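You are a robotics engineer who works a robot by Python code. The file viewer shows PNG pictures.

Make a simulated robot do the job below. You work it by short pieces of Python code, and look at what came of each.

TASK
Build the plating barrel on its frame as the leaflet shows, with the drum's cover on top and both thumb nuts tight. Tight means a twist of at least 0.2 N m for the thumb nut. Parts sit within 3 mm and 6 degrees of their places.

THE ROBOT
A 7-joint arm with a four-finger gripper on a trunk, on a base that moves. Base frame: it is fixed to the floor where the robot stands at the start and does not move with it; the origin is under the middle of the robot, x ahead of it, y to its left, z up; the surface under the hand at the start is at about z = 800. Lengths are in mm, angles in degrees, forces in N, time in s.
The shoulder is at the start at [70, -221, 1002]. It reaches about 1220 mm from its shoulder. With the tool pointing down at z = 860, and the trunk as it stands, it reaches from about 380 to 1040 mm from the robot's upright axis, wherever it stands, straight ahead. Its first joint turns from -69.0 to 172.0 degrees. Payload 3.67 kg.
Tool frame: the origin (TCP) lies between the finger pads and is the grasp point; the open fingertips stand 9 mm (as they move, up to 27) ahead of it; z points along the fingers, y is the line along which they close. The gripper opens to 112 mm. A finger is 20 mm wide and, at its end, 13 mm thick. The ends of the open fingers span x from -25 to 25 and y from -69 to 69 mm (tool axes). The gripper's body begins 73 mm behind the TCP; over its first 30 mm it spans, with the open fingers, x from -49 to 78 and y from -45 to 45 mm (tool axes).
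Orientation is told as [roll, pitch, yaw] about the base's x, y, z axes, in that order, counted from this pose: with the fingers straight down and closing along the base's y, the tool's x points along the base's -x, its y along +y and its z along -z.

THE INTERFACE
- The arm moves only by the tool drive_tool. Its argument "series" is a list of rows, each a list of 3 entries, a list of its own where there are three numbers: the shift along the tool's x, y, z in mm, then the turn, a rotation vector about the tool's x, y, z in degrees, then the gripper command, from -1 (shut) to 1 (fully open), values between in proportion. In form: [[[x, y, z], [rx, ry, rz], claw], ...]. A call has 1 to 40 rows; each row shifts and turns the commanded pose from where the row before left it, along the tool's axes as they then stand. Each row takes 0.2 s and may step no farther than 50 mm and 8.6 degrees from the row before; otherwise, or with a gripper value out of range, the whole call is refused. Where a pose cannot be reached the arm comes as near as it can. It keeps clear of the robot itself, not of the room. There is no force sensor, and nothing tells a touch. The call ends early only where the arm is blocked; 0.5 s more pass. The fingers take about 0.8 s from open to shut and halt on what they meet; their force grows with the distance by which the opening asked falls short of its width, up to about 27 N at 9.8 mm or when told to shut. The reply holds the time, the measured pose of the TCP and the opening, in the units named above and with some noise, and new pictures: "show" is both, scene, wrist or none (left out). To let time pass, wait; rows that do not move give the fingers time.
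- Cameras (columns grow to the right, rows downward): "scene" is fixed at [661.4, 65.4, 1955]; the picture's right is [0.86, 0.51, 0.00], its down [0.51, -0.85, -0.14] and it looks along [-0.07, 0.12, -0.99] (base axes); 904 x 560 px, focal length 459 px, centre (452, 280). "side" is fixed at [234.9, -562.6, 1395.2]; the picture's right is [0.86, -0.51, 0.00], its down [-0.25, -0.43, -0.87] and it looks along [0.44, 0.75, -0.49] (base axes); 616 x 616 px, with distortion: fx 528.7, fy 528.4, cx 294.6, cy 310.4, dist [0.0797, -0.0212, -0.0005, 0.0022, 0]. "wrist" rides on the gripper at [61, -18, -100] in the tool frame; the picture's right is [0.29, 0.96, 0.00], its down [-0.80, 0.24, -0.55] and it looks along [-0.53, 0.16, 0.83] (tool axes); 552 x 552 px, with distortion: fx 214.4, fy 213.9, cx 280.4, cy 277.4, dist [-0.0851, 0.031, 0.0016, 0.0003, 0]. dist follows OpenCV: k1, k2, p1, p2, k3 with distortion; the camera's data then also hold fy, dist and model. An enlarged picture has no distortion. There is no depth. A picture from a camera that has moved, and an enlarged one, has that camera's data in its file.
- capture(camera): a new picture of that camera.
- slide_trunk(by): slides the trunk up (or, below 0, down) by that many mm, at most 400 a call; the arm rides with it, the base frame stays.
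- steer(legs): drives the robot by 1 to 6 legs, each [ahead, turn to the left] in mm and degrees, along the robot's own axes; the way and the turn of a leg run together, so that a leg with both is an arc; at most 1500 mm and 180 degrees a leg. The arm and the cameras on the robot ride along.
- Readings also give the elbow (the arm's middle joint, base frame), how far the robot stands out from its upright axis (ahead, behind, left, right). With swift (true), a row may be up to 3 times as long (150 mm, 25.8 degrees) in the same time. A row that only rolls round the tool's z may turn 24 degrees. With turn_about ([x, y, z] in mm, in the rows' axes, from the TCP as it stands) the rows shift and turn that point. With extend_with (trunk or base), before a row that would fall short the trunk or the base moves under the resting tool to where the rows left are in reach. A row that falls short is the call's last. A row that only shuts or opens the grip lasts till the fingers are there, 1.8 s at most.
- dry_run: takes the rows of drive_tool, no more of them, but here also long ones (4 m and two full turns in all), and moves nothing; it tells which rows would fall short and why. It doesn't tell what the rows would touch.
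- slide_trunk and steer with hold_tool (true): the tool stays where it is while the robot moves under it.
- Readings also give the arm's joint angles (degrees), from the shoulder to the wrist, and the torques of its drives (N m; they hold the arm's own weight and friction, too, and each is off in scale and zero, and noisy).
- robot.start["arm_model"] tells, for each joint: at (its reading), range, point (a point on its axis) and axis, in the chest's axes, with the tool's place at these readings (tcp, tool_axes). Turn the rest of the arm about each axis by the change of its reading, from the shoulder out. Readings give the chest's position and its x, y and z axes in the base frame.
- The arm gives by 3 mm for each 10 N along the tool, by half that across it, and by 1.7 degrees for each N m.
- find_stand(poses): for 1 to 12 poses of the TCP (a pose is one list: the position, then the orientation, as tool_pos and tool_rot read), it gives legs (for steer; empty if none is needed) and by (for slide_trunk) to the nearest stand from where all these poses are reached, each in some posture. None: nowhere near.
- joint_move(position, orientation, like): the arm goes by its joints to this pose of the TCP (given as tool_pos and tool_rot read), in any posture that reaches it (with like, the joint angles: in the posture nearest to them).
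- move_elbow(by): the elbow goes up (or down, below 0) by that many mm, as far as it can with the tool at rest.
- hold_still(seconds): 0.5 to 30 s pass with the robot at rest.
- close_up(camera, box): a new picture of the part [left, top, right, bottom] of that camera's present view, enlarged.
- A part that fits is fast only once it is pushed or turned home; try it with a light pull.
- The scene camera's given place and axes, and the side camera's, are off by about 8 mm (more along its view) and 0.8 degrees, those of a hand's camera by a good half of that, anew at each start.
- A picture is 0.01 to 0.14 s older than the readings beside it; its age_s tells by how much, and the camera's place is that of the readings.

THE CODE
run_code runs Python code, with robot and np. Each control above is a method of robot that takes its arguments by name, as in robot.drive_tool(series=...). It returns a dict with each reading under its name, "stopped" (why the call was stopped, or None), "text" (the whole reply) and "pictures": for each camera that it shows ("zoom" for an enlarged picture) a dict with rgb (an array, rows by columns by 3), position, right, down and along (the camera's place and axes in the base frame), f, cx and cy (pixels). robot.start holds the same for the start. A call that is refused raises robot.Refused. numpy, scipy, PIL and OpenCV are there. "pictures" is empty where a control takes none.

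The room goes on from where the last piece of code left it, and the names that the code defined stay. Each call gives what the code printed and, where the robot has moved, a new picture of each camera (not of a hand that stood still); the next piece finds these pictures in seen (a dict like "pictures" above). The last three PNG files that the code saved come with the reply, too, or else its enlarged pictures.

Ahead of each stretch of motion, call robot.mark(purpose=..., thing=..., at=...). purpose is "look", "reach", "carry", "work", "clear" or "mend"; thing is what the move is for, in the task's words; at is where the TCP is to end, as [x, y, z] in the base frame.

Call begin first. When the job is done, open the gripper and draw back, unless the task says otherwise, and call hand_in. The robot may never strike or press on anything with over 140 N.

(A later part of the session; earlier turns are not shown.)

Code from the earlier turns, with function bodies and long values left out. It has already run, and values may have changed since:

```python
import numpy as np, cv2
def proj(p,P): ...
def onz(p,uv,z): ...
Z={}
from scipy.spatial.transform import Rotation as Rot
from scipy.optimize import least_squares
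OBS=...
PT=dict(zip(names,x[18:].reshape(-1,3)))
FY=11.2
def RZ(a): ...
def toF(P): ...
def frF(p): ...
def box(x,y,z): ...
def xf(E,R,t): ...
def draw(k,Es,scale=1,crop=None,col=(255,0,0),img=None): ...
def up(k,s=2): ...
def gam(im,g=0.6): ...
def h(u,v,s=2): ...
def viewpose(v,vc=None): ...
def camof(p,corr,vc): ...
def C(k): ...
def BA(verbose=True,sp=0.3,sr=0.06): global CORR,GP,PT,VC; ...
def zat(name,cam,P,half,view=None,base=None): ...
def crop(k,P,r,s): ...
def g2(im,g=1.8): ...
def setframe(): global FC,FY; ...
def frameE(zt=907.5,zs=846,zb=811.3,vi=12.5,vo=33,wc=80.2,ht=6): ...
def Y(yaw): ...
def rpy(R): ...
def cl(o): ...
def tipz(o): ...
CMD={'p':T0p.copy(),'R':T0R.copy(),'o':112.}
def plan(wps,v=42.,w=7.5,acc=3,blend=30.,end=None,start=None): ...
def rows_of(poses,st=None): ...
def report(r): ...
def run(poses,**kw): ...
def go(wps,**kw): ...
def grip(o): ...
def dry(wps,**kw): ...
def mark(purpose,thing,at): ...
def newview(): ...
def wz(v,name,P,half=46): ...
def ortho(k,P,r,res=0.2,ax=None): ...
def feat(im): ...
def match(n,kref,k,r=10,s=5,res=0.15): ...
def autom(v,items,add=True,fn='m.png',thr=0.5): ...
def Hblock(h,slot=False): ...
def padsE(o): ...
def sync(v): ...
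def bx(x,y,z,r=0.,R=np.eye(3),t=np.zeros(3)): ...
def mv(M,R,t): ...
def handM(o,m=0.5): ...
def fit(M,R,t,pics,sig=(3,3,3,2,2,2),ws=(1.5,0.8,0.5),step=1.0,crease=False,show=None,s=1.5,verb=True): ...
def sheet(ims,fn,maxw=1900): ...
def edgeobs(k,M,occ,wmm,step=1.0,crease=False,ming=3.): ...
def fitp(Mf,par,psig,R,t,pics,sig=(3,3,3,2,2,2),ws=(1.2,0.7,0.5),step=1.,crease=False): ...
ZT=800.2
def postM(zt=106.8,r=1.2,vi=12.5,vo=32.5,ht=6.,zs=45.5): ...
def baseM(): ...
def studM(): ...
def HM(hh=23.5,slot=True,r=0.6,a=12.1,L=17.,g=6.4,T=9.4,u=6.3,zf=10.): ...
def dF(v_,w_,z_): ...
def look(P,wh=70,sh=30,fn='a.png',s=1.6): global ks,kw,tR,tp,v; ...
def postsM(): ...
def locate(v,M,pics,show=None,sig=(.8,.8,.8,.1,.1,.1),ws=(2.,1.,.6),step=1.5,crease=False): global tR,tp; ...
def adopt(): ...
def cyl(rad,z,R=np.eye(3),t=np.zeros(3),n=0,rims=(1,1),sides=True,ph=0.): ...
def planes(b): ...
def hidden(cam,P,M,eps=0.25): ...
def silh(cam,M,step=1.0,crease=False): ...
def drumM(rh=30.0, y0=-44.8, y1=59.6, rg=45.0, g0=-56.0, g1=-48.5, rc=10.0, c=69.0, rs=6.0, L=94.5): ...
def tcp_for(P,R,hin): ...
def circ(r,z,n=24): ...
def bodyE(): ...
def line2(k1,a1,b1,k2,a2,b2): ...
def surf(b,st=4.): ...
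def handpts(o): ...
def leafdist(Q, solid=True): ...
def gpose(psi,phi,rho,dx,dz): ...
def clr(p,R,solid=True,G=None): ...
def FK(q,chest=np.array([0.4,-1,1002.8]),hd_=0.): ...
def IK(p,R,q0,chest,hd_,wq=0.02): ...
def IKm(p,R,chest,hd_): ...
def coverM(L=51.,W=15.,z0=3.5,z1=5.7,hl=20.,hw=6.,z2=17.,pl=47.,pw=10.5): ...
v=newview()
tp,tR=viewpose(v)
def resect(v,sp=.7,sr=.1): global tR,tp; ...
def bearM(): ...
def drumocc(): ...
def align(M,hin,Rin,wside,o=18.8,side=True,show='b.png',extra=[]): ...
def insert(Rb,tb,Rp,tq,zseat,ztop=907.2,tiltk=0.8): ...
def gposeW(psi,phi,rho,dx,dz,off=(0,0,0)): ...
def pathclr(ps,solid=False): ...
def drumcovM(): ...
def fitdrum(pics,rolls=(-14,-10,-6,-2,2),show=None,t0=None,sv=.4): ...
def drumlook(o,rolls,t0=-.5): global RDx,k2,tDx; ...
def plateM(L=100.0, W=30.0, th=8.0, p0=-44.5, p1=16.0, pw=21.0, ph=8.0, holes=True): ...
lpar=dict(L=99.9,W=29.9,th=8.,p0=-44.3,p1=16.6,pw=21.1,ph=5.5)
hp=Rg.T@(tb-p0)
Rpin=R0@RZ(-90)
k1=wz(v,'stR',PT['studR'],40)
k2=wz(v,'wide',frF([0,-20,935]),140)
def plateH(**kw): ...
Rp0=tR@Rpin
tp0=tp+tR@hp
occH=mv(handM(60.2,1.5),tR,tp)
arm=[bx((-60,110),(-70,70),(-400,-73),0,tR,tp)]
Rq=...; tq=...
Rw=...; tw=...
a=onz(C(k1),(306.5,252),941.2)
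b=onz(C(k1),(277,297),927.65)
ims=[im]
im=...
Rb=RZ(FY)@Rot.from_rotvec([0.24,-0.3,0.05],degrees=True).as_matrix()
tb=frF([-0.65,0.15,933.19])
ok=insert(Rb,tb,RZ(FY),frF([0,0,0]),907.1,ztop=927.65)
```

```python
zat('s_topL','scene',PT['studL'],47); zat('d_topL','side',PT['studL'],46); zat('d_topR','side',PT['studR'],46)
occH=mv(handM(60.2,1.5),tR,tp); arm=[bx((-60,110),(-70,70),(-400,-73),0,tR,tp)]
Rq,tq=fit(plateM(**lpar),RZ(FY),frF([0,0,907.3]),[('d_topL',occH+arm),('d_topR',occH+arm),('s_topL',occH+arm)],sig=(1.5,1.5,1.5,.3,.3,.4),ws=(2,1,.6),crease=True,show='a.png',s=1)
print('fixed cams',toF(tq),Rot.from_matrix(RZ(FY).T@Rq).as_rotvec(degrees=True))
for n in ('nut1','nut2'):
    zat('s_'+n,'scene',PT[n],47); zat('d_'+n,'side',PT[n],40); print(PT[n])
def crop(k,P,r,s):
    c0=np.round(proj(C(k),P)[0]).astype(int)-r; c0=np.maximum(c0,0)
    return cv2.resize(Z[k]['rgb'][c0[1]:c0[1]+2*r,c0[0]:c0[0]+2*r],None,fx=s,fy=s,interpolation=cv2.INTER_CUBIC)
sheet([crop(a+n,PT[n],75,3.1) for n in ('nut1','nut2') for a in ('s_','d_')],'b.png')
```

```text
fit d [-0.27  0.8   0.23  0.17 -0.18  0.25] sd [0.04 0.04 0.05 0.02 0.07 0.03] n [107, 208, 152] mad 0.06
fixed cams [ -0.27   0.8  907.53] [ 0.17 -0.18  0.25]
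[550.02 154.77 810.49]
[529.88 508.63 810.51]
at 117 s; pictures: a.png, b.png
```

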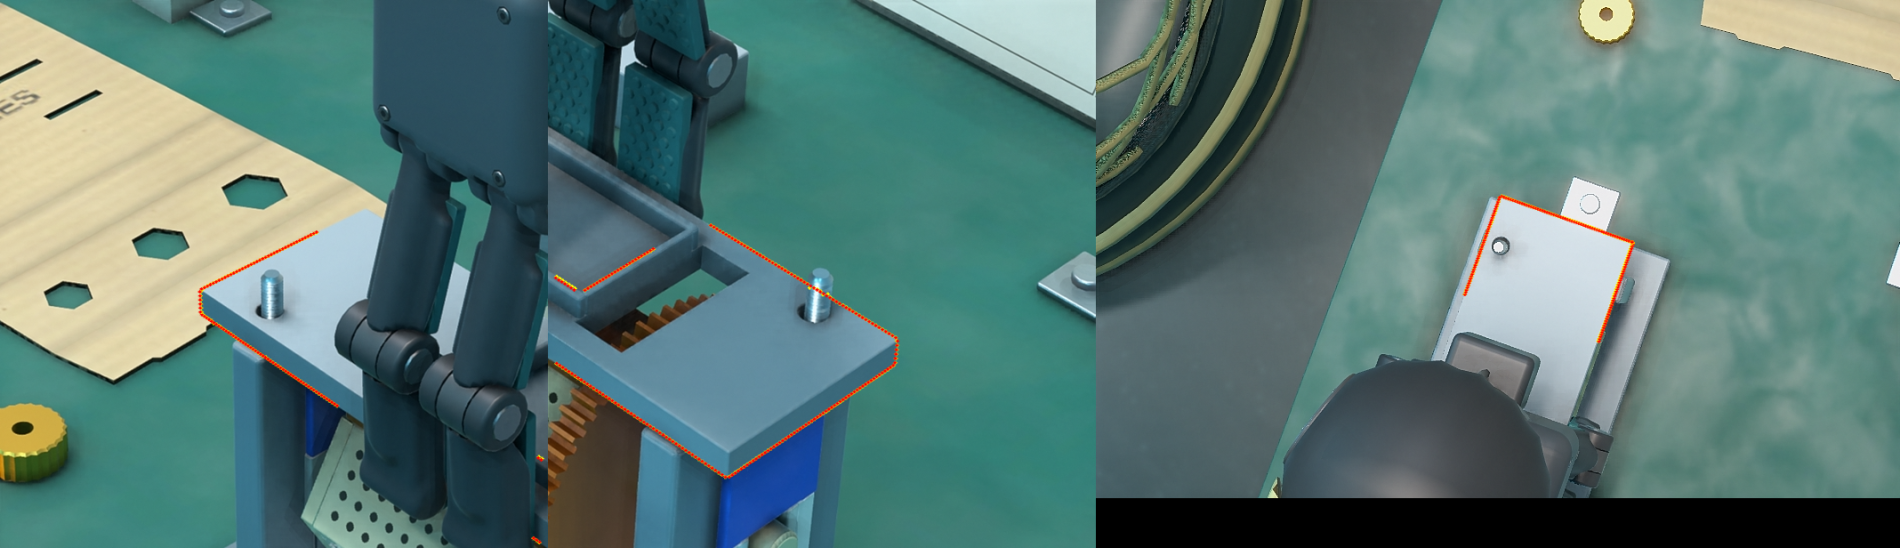

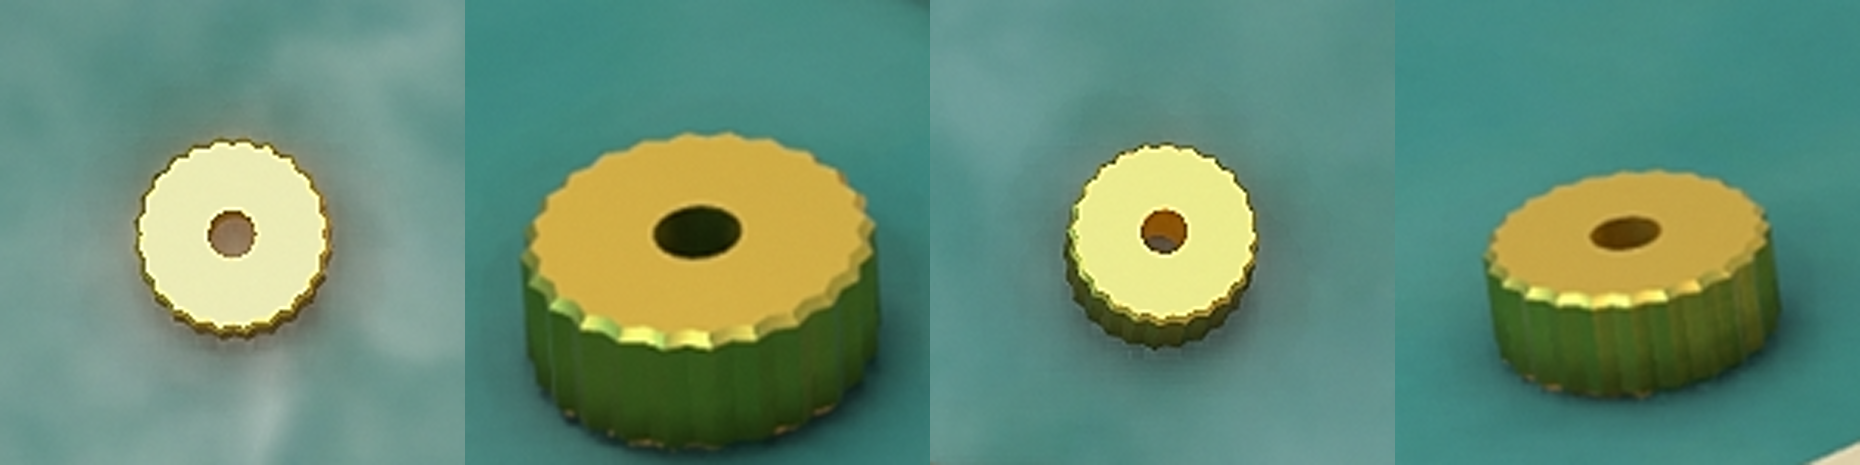

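```python
def nutM(r=13.,H=10.3,rh=3.1): return [cyl(r,(0.6,H-0.6))]
for n in ('nut1','nut2'):
    s=3.1
    P=PT[n]
    par,Rn,tn=fitp(lambda r,H:[cyl(r,(0.5,H-0.5))],dict(r=12.8,H=10.3),dict(r=.5,H=1.),np.eye(3),np.array([P[0],P[1],ZT]),[('s_'+n,[]),('d_'+n,[])],sig=(1,1,.2,.01,.01,.01),step=.7)
    print(n,tn,toF(tn))
Ptip=tp+tR@np.array([15,-36,22]); Ptip2=tp+tR@np.array([15,36,22])
print(toF(Ptip),toF(Ptip2))
Pn=Ptip if toF(Ptip)[0]<0 else Ptip2
zat('d_tip','side',Pn+[0,0,10],40)
E=[]
for b in mv(handM(60.2,0),tR,tp)[:12:3]:
    c=[b['c']+b['R']@(b['h']*np.array([i,j,k])) for i in (-1,1) for j in (-1,1) for k in (-1,1)]
    E+=[(c[i],c[j]) for i in range(8) for j in range(i) if bin(i^j).count('1')==1]
sheet([up('d_tip',1.5),draw('d_tip',E,1.5)],'a.png')
```

```text
{'r': 12.83, 'H': 11.02} 1.1788439854371817
nut1 [550.02 154.43 799.99] [-22.71 198.14 799.99]
{'r': 12.86, 'H': 11.02} 1.0851981886501207
nut2 [529.77 508.29 800.07] [ 22.05 549.74 800.07]
[ 34.2  -15.35 904.36] [-37.8  -15.7  904.46]
at 117 s; pictures: a.png
```

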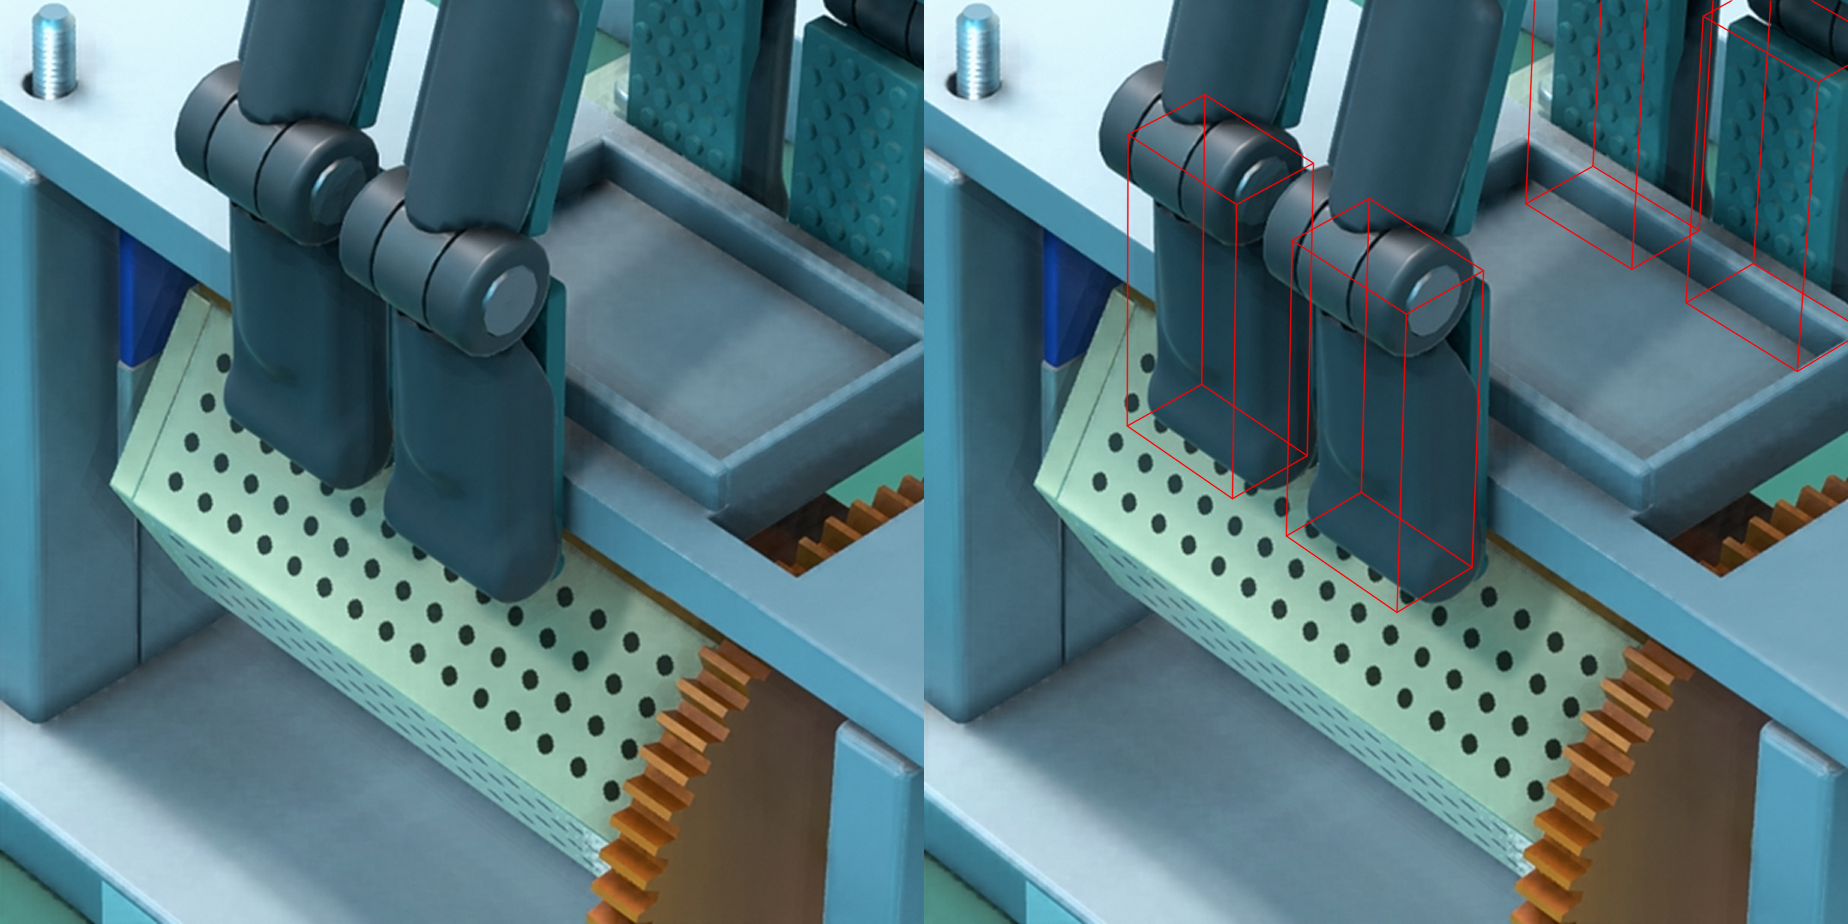

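```python
RP,tP=Rq,tq
N1=np.array([550.02,154.43,ZT]); N2=np.array([529.77,508.29,ZT])
CMD['p']=tq+tR@(-np.array([-1.02,-0.04,18.25])); CMD['R']=tR.copy(); print(toF(CMD['p']))
p0=CMD['p'].copy()
mark('clear','top plate',p0+[0,0,50])
run([(p0,CMD['R'],o) for o in (56,64,72,76)])
ps=plan([(p0+[0,0,56],None,76),(frF([-20,172,975]),Y(178),46),(N1+[0,0,56],Y(190.5),44)],blend=26)
print(len(ps))
for p,R,o in ps: print(np.round(toF(p)),round(rpy(R)[2]),round(o))
mark('reach','thumb nut',N1+[0,0,29.5])
run(ps)
look(N1+[0,0,8],50,40,'a.png',1.5)
```

```text
[ -0.28  -0.21 925.78]
t 118.8 stop None pos [608.  -38.9 924.7] rot [0.2, -0.2, 100.8] open 76.5 | err [-0.33 -2.41 -1.08] [ 0.19  0.16 -0.  ]
   q [139.0, 65.3, 53.6, 129.8, -69.5, -85.6, -18.1] tau [21.67, -19.84, 18.22, -6.71, 0.17, 0.32, -0.52] elbow [517.2, -509.8, 1172.4] chest [1.5, -1.0, 1001.3]
18
[ -0.  -0. 932.] 101 76
[ -0.  -0. 952.] 101 76
[ -1.   8. 976.] 102 75
[ -3.  19. 981.] 109 73
[ -4.  35. 980.] 117 70
[ -6.  51. 980.] 124 67
[ -8.  67. 979.] 131 64
[-10.  83. 978.] 138 61
[-12.  99. 978.] 145 59
[-14. 115. 977.] 153 56
[-15. 131. 977.] 160 53
[-17. 148. 976.] 167 50
[-19. 161. 973.] 174 47
[-21. 177. 952.] -180 46
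[-21. 186. 913.] -175 45
[-22. 193. 882.] -172 44
[-23. 197. 863.] -170 44
[-23. 198. 856.] -170 44
t 122.9 stop None pos [550.9 150.8 855.4] rot [0.0, -0.5, -169.4] open 44.3 | err [ 0.88 -3.63 -0.8 ] [-0.09  0.49  0.1 ]
   q [119.9, 42.4, 65.8, 126.8, -73.5, -75.0, -87.7] tau [31.4, -5.67, 18.73, -5.95, 0.19, 0.42, -0.55] elbow [622.0, -312.3, 1193.9] chest [0.1, -0.6, 1002.3]
v35 [550.31 151.81 856.63] [-22.9  195.52 856.63] [  -0.05   -0.51 -169.42]
at 123 s; pictures: scene, wrist, side, a.png
```

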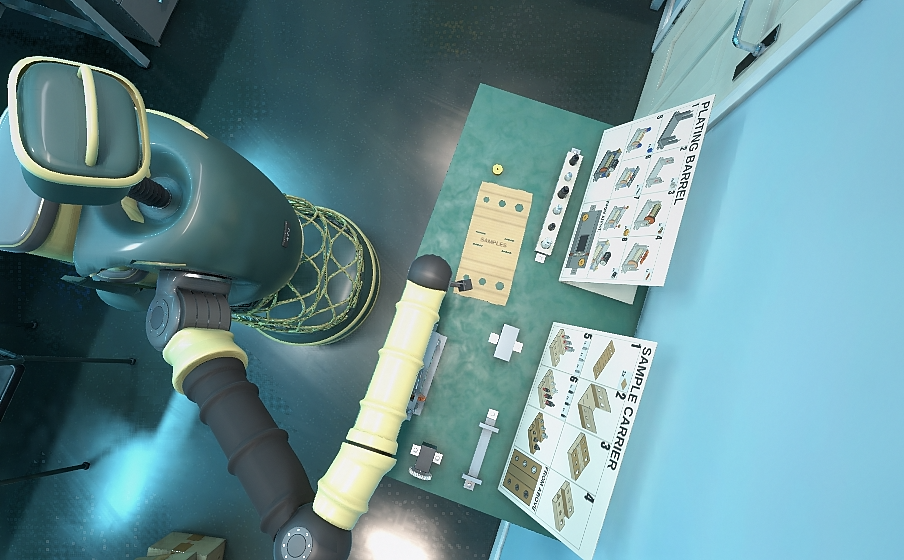

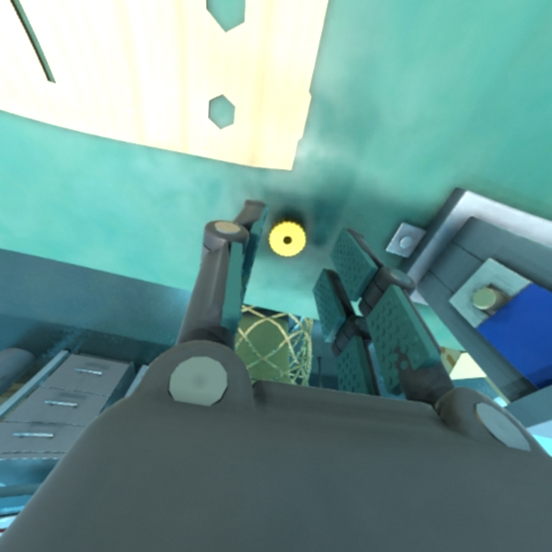

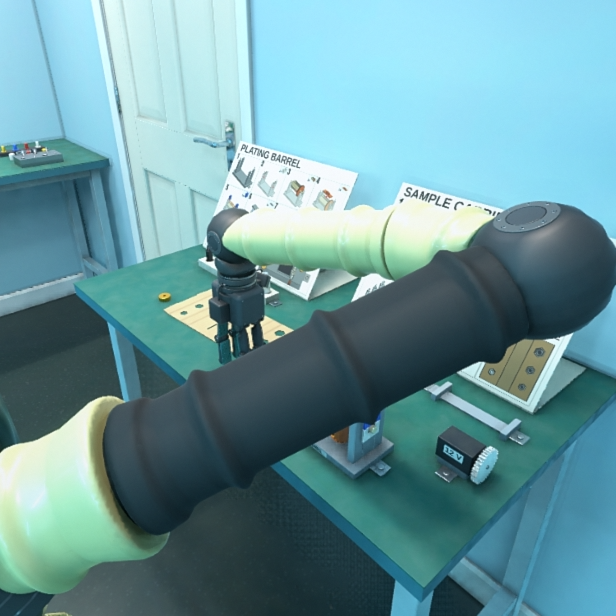

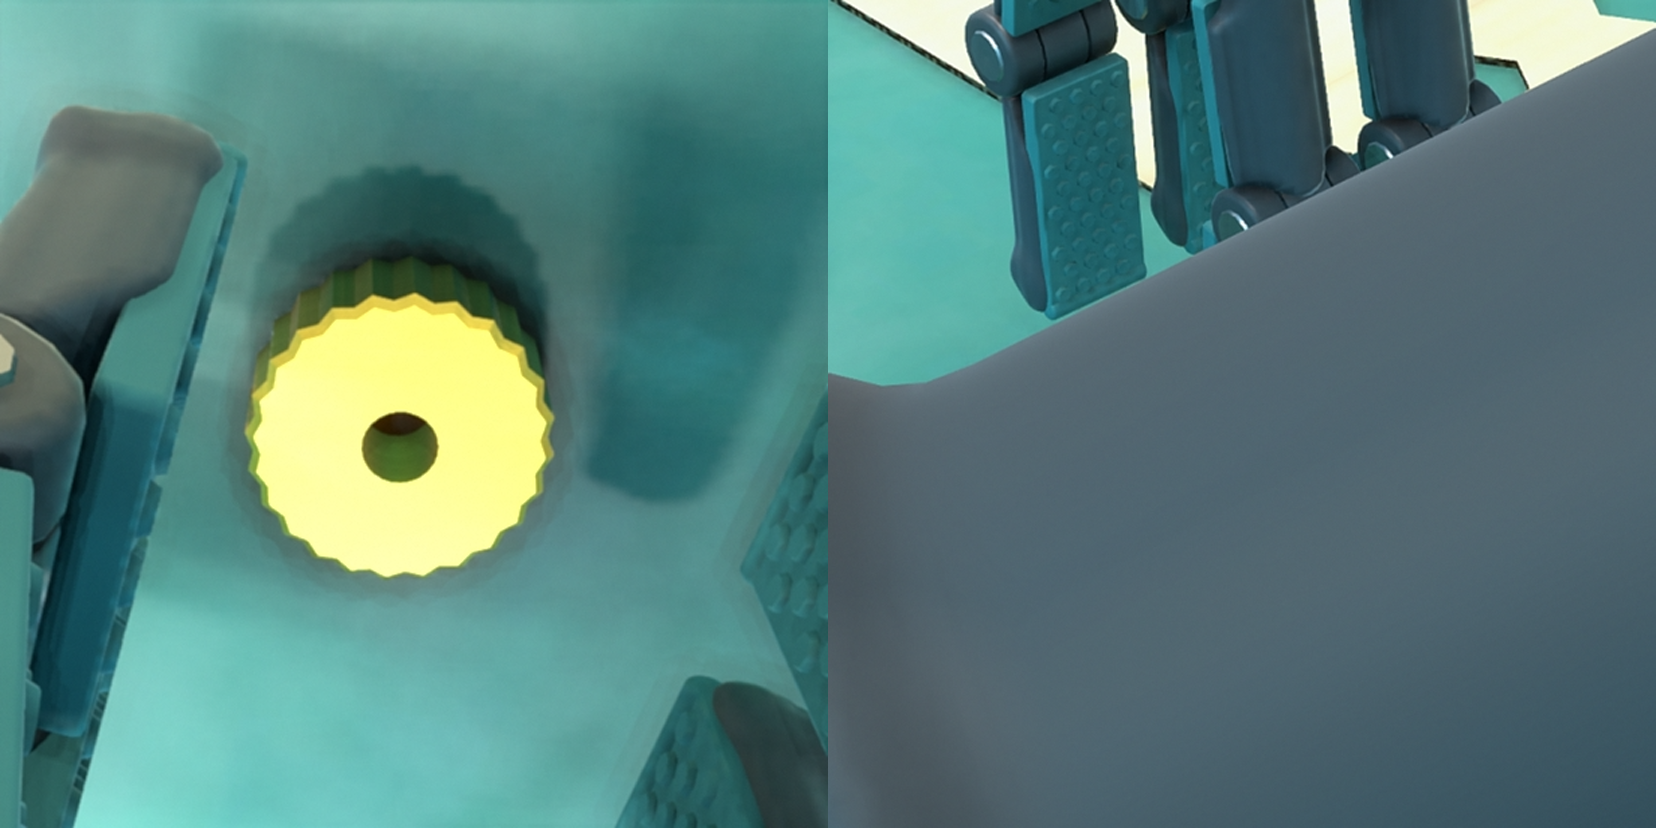

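```python
for n in ('hex1','hex2','hex3','hex4','hex5','card1','card2','card3','tabL','nut1'): print(n,toF(PT[n]),list(OBS[n]))
def holefit(k,P,r=3.1,w=1.2):
    # centre of a level circular rim near P, on the plane z=P[2]
    p=C(k); P=np.array(P,float); im=cv2.GaussianBlur(p['rgb'].astype(np.float32),(0,0),0.9)
    for ww in (w*2,w,w*.5):
        th=np.linspace(0,2*np.pi,72,endpoint=False); U=np.c_[np.cos(th),np.sin(th),0*th]; s=np.linspace(-ww,ww,41)
        Q=P+U[:,None,:]*np.maximum(r+s,.2)[None,:,None]; uv=proj(p,Q.reshape(-1,3)).reshape(72,41,2).astype(np.float32)
        I=cv2.remap(im,uv[...,0],uv[...,1],cv2.INTER_LINEAR); G=np.linalg.norm(np.gradient(I,axis=1),axis=2); j=G.argmax(1)
        E=Q[np.arange(72),j][:,:2]
        sol=least_squares(lambda x:np.linalg.norm(E-x[:2],axis=1)-x[2],[P[0],P[1],r],loss='cauchy',f_scale=.1)
        P[:2]=sol.x[:2]; r=sol.x[2]
    return P,r,np.median(np.abs(sol.fun))
a=onz(C(kw),h(400,447,1.5),811.1); print(holefit(kw,a))
for k in ('s_nut1','d_nut1'): print(k,holefit(k,N1+[0,0,10.9]))
for k in ('s_nut2','d_nut2'): print(k,holefit(k,N2+[0,0,10.9]))
Pm=frF([90,-185,830]); zat('d_mot','side',Pm,48); zat('s_mot','scene',Pm,47)
sheet([up('d_mot',1.4),up('s_mot',1.1)],'b.png')
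```

```text
hex1 [ 38.9  256.89 801.3 ] ['s_blue', 'w_mid', 'v1_hex1', 'v3_hex1', 'v12_hex1', 'v22_hex1']
hex2 [ 80.85 260.37 801.32] ['s_blue', 'w_mid', 'v1_hex2', 'v2_hex2', 'v3_hex2', 'v12_hex2']
hex3 [125.39 264.14 801.32] ['s_blue', 'w_mid', 'v1_hex3', 'v2_hex3', 'v12_hex3', 'v19_hex3']
hex4 [ 20.86 466.22 801.47] ['d_cover', 'w_right', 'v3_hex4', 'v12_hex4']
hex5 [ 62.52 469.37 801.44] ['d_cover', 'w_right', 'v3_hex5', 'v12_hex5']
card1 [ -4.86 509.47 801.39] ['s_cover', 'd_cover', 'w_right']
card2 [ 21.1  209.41 801.18] ['s_blue', 'w_mid', 'v1_card2', 'v2_card2', 'v3_card2', 'v12_card2', 'v22_card2']
card3 [154.59 220.84 801.25] ['s_drum', 'w_mid', 'd_drum', 'w_blue2', 'v1_card3', 'v2_card3', 'v12_card3', 'v19_card3']
tabL [ -0.06 112.15 805.06] ['s_frame', 'w_frame', 'w_mid', 's_drum']
nut1 [-22.65 198.49 810.49] ['s_blue', 'w_mid', 'v1_nut1', 'v2_nut1', 'v3_nut1', 'v22_nut1']
(array([548.38, 154.58, 811.1 ]), np.float64(3.285201849688055), np.float64(0.020226981995741022))
s_nut1 (array([549.87, 154.79, 811.1 ]), np.float64(3.215900433856493), np.float64(0.07249470352383414))
d_nut1 (array([549.57, 154.28, 811.1 ]), np.float64(3.2934717129316433), np.float64(0.04823438310205641))
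s_nut2 (array([529.78, 508.48, 811.1 ]), np.float64(3.2432806279031134), np.float64(0.06573790703519089))
d_nut2 (array([529.39, 508.1 , 811.1 ]), np.float64(3.2892518299741393), np.float64(0.08416474970964627))
at 123 s; pictures: b.png
```

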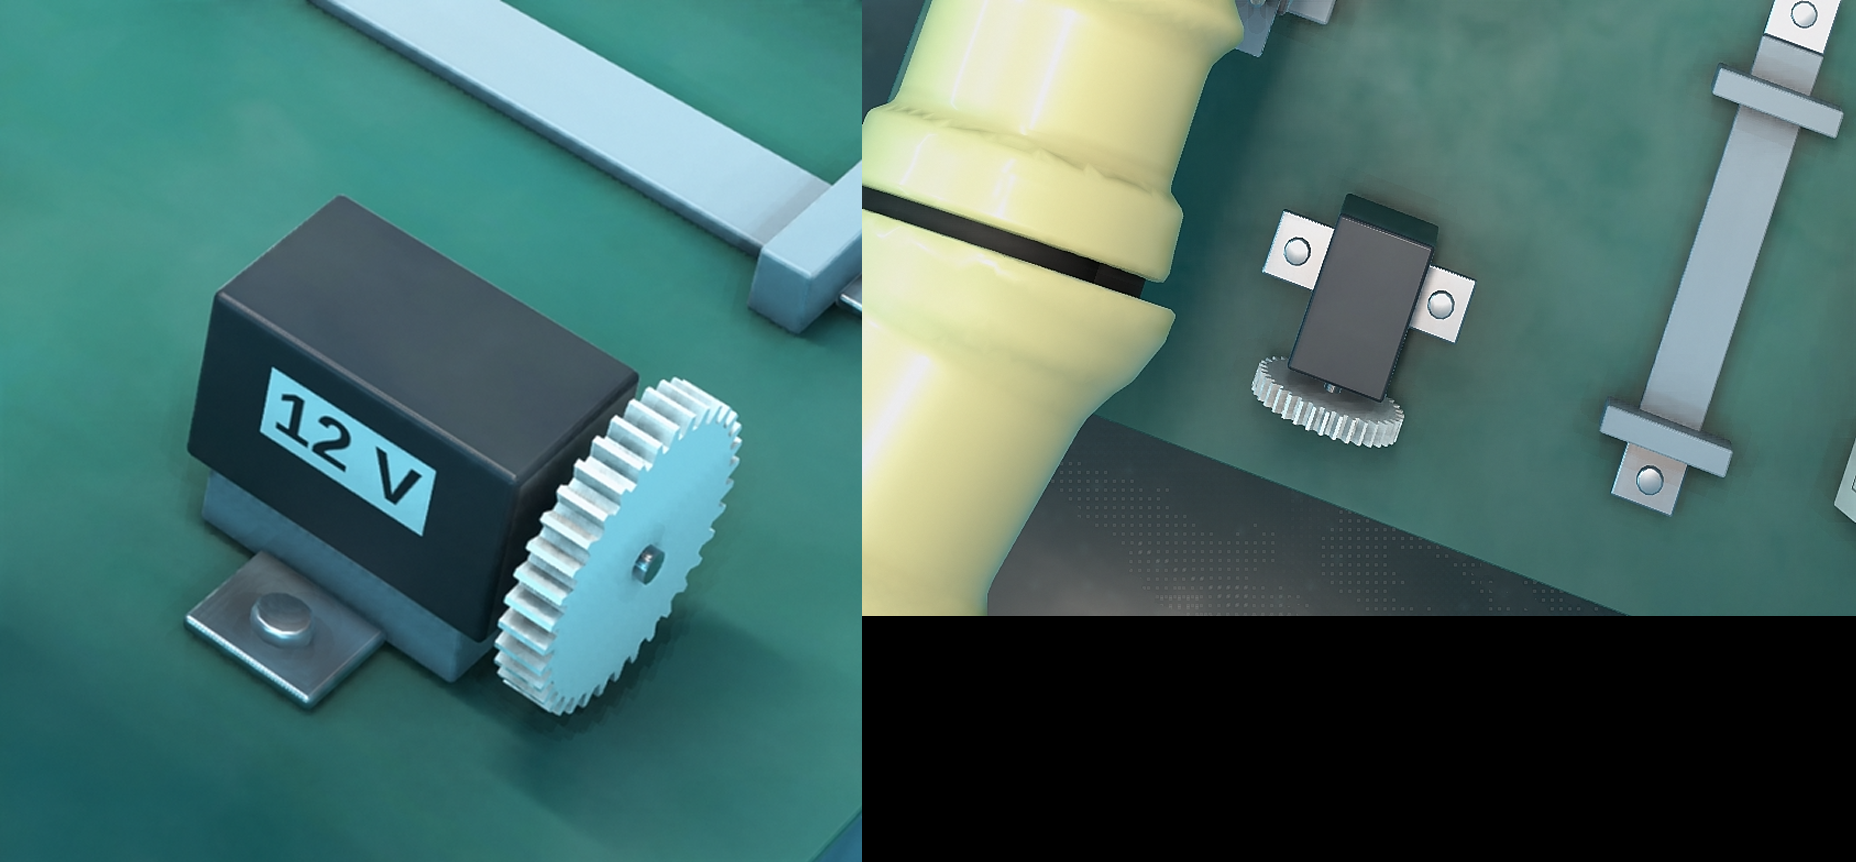

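```python
autom(v,[('hex1','v12_hex1',10),('hex2','v12_hex2',11),('card2','v12_card2',9),('tabL','w_mid',8)])
Pn,_,_=holefit(kw,a); OBS['nut1'][kw]=tuple(proj(C(kw),Pn)[0]); PT['nut1']=np.array([549.85,154.75,810.6])
resect(v)
for n in ('hex1','hex2','card2','tabL','nut1'):
    for k,uv in OBS[n].items():
        if Z[k].get('view')==v: print(n,onz(C(k),uv,PT[n][2])-PT[n])
```

```text
hex1 0.9 [-0.49  1.3 ]
hex2 0.33 [-0.47  1.12]
card2 0.97 [-0.13  1.46]
tabL 0.52 [0.11 1.07]
resect [ 1.27  0.1  -0.62 -0.03 -0.01 -0.03] [551.59 151.92 856.01] [  -0.02   -0.51 -169.45] true-cmd [ 1.57 -2.51 -0.19]
hex1 [0.   0.05 0.  ]
card2 [-0.04 -0.1   0.  ]
tabL [0.1  0.12 0.  ]
nut1 [-0.14 -0.06  0.  ]
at 123 s; pictures: m.png
```

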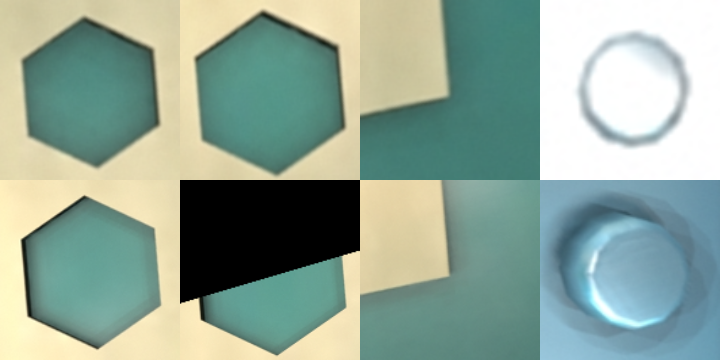

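```python
adopt()
G=np.array([549.8,154.7,829.7])
go([(G+[0,0,14],Y(190.5),40,14),(G,None,34,8)],blend=5)
run([(G,Y(190.5),o) for o in (29,25,21)]+[(G,Y(190.5),0)])
look(N1+[0,0,8],50,40,'a.png',1.5)
```

```text
t 124.5 stop None pos [549.3 154.  829.6] rot [-0.1, 0.6, -169.6] open 34.2 | err [-0.5 -0.7 -0.1] [ 0.21 -0.57 -0.1 ]
   q [118.5, 41.6, 64.6, 127.5, -76.8, -73.2, -85.9] tau [31.61, -4.96, 18.3, -4.74, 0.05, 0.37, -0.49] elbow [625.3, -301.8, 1181.4] chest [-0.0, -1.4, 999.2]
t 125.6 stop None pos [548.8 155.1 830.6] rot [0.3, 0.2, -169.5] open 23.2 | err [-1.   0.4  0.9] [-0.26 -0.25 -0.  ]
   q [118.5, 41.4, 64.5, 127.3, -76.4, -73.3, -86.0] tau [31.55, -4.75, 18.33, -5.44, -0.01, 0.29, -0.48] elbow [630.7, -300.4, 1181.4] chest [0.1, -0.9, 999.2]
v36 [550.09 154.39 830.73] [-22.65 198.1  830.73] [   0.39    0.19 -169.53]
at 126 s; pictures: scene, wrist, side, a.png
```

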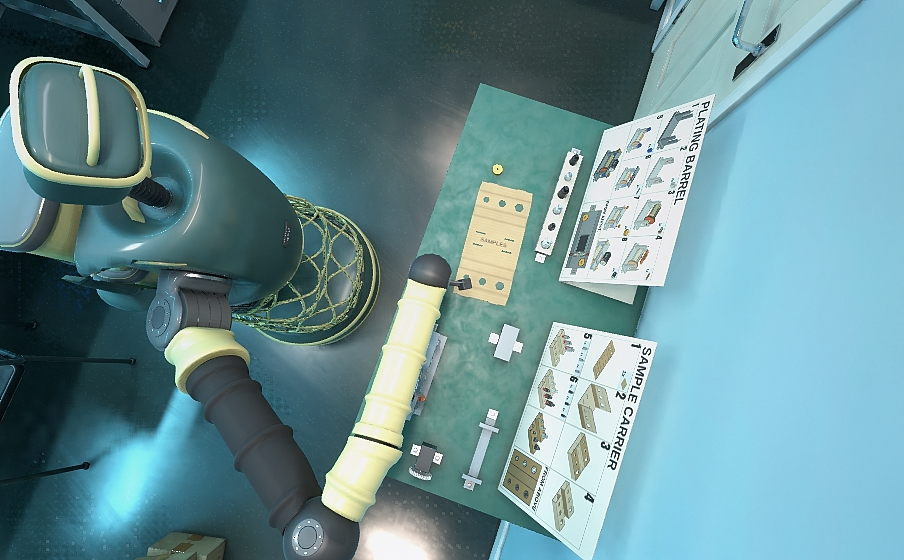

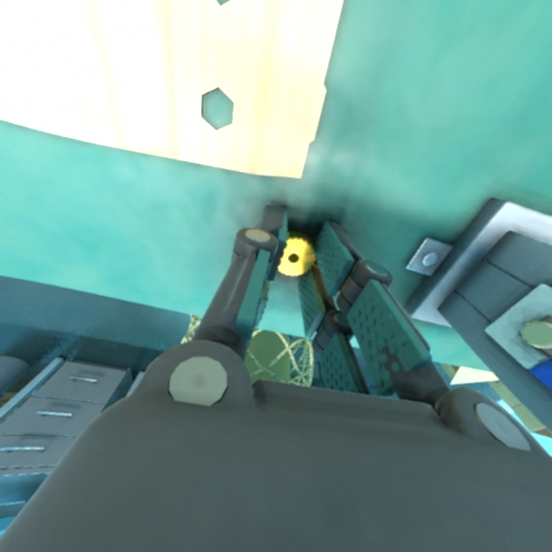

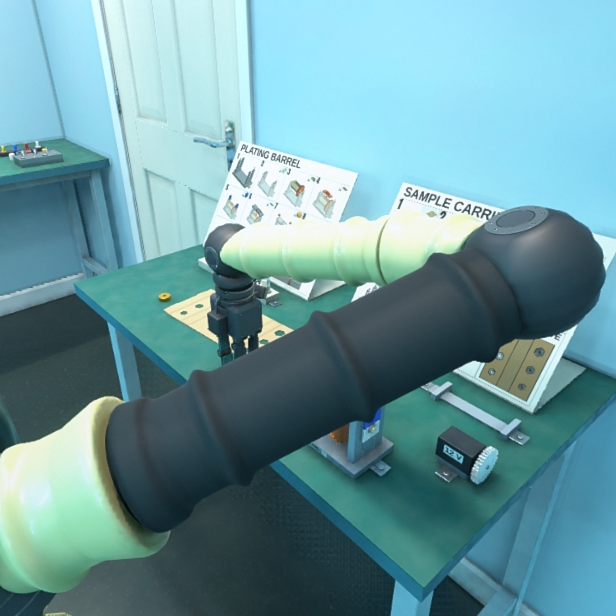

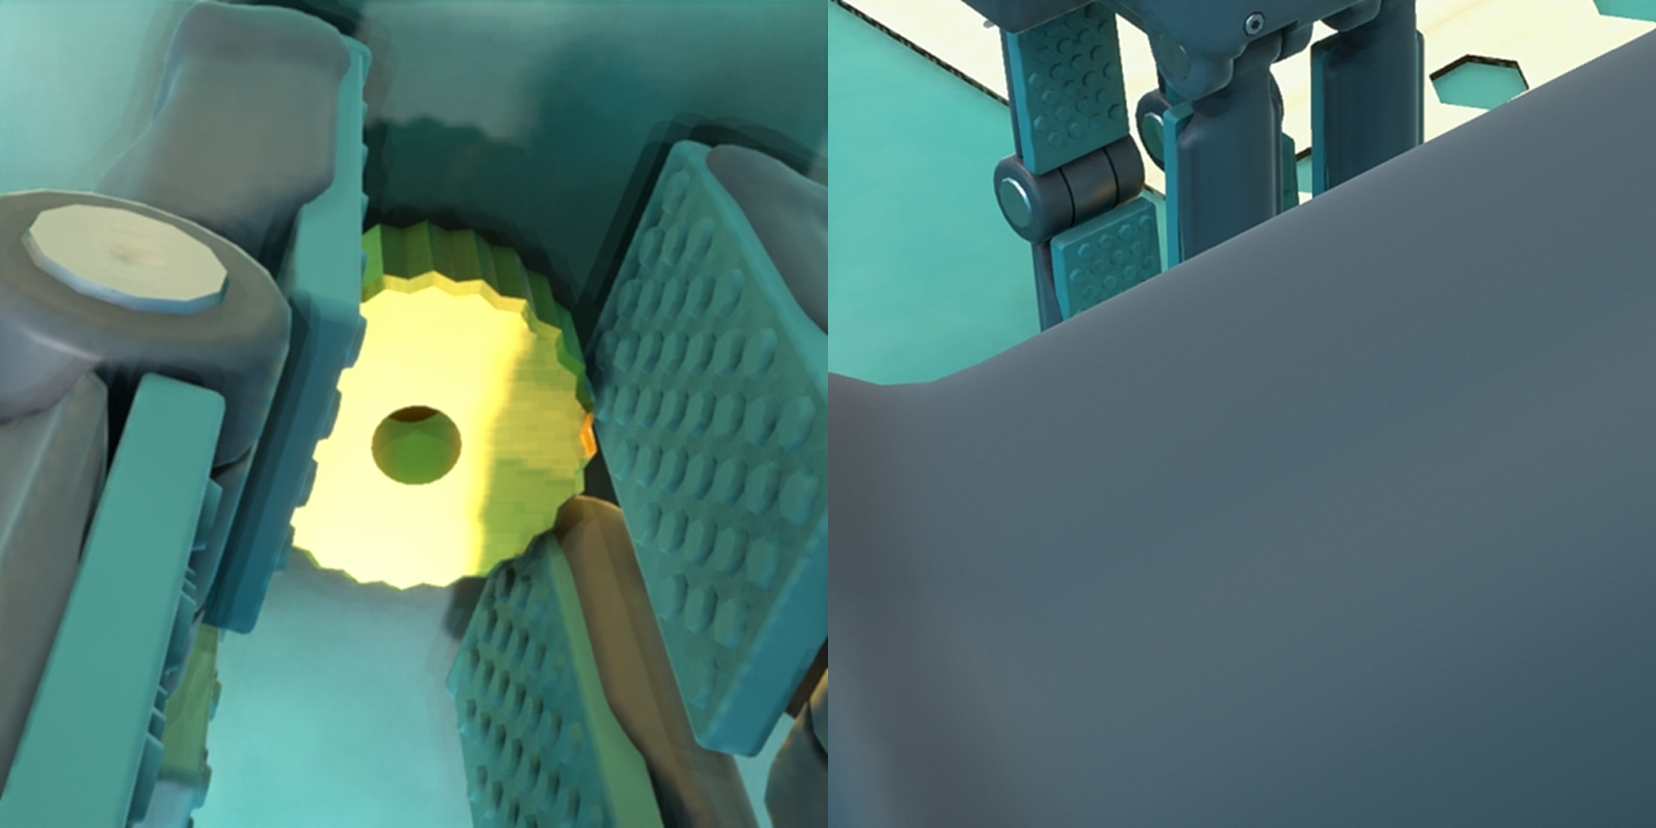

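```python
autom(v,[('hex1','v35_hex1',10),('card2','v35_card2',9),('tabL','v35_tabL',8)])
resect(v)
a=onz(C(kw),h(416,445,1.5),810.6); Pn,r,_=holefit(kw,a,3.25); hn=tR.T@(Pn-tp); print(Pn,r,'nut top in hand',hn)
adopt()
SL=PT['studL']; print(SL)
Ht=tcp_for(SL+[0,0,10.4+30],Y(248),hn); print(Ht)
r=dry([(tp+[0,0,125],None,0),(Ht+[0,0,8],Y(240),0),(Ht,Y(248),0)],blend=40)
```

```text
hex1 0.98 [1.6  0.52]
card2 0.97 [1.86 0.54]
tabL 0.92 [2.24 0.54]
resect [ 0.13  1.86 -0.48 -0.02  0.   -0.05] [550.22 156.25 830.24] [   0.41    0.18 -169.58] true-cmd [0.42 1.55 0.54]
[549.8  156.04 810.6 ] 3.3129235502910466 nut top in hand [-0.51 -0.01 19.64]
[571.75  38.29 927.6 ]
[571.95  38.76 987.64]
14 rows
every row is in reach
at 126 s; pictures: scene, wrist, side, m.png
```

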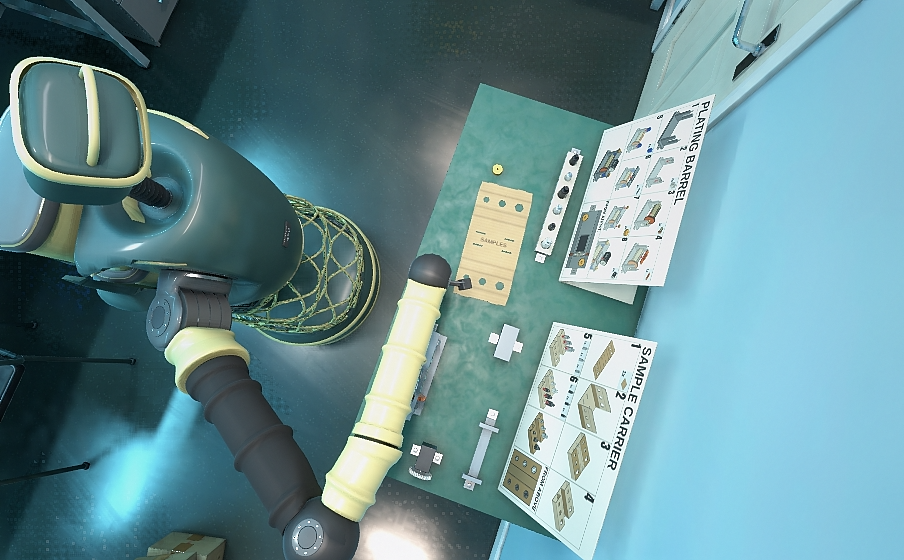

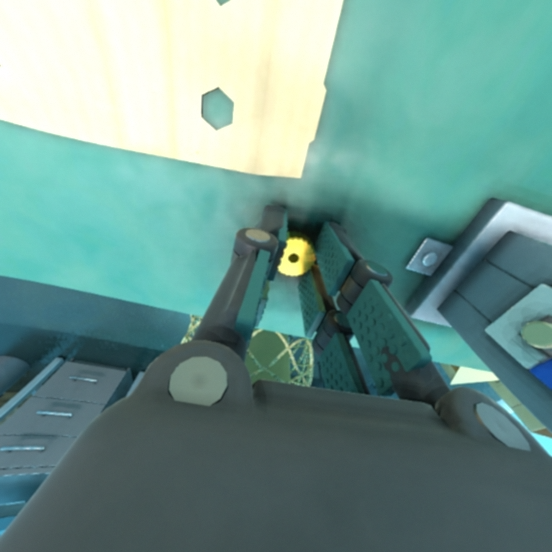

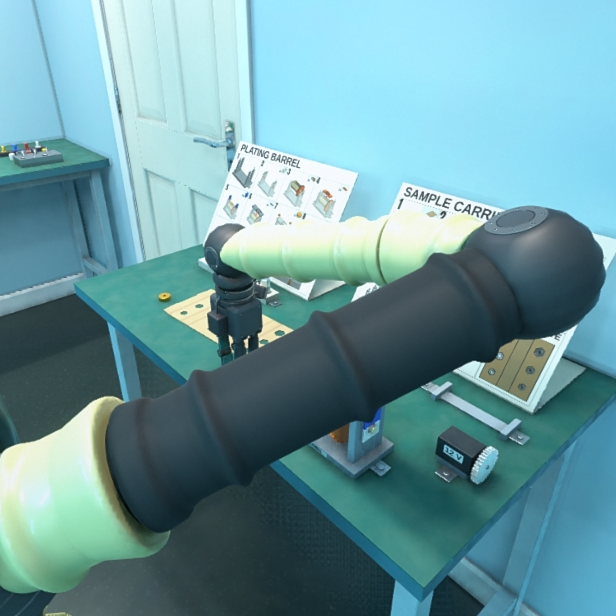

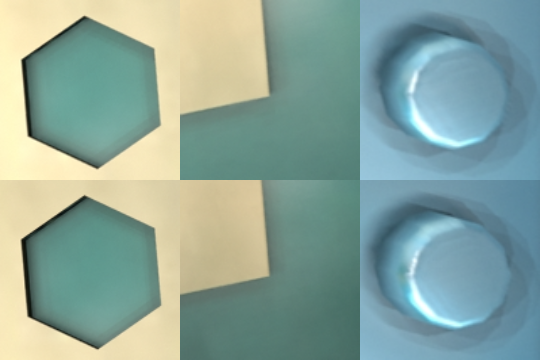

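```python
Ht=tcp_for(SL+[0,0,10.4+5.5],Y(253),hn)
ps=plan([(tp+dF(0,-12,150),Y(215),0),(Ht+[0,0,17],Y(253),0),(Ht,None,0,12)],blend=40)
for p,R,o in ps: print(np.round(toF(p)),round(rpy(R)[2]),end='; ')
mark('carry','thumb nut',Ht-[0,0,8])
run(ps)
look(SL+[0,0,10],60,40,'a.png',1.5)
```

```text
[-22. 199. 837.] -169; [-22. 198. 856.] -165; [-22. 195. 889.] -160; [-22. 192. 929.] -153; [-22. 183. 966.] -146; [-22. 168. 977.] -139; [-22. 151. 980.] -132; [-22. 130. 980.] -125; [-22. 110. 980.] -117; [-22.  93. 980.] -111; [-22.  83. 979.] -108; [-22.  80. 970.] -107; [-22.  80. 963.] -107; t 128.5 stop None pos [570.4  36.2 961.7] rot [0.1, 0.4, -107.3] open 23.2 | err [-1.51 -2.57 -1.44] [ 0.35 -0.21 -0.3 ]
   q [123.2, 58.8, 76.7, 129.5, -67.6, -91.0, -158.4] tau [25.76, -10.97, 18.68, -7.07, 0.12, 0.45, -0.47] elbow [575.0, -444.4, 1160.5] chest [0.5, -0.2, 1001.5]
v37 [570.41  37.12 962.31] [-24.11  79.09 962.31] [   0.14    0.23 -107.34]
at 129 s; pictures: scene, wrist, side, a.png
```

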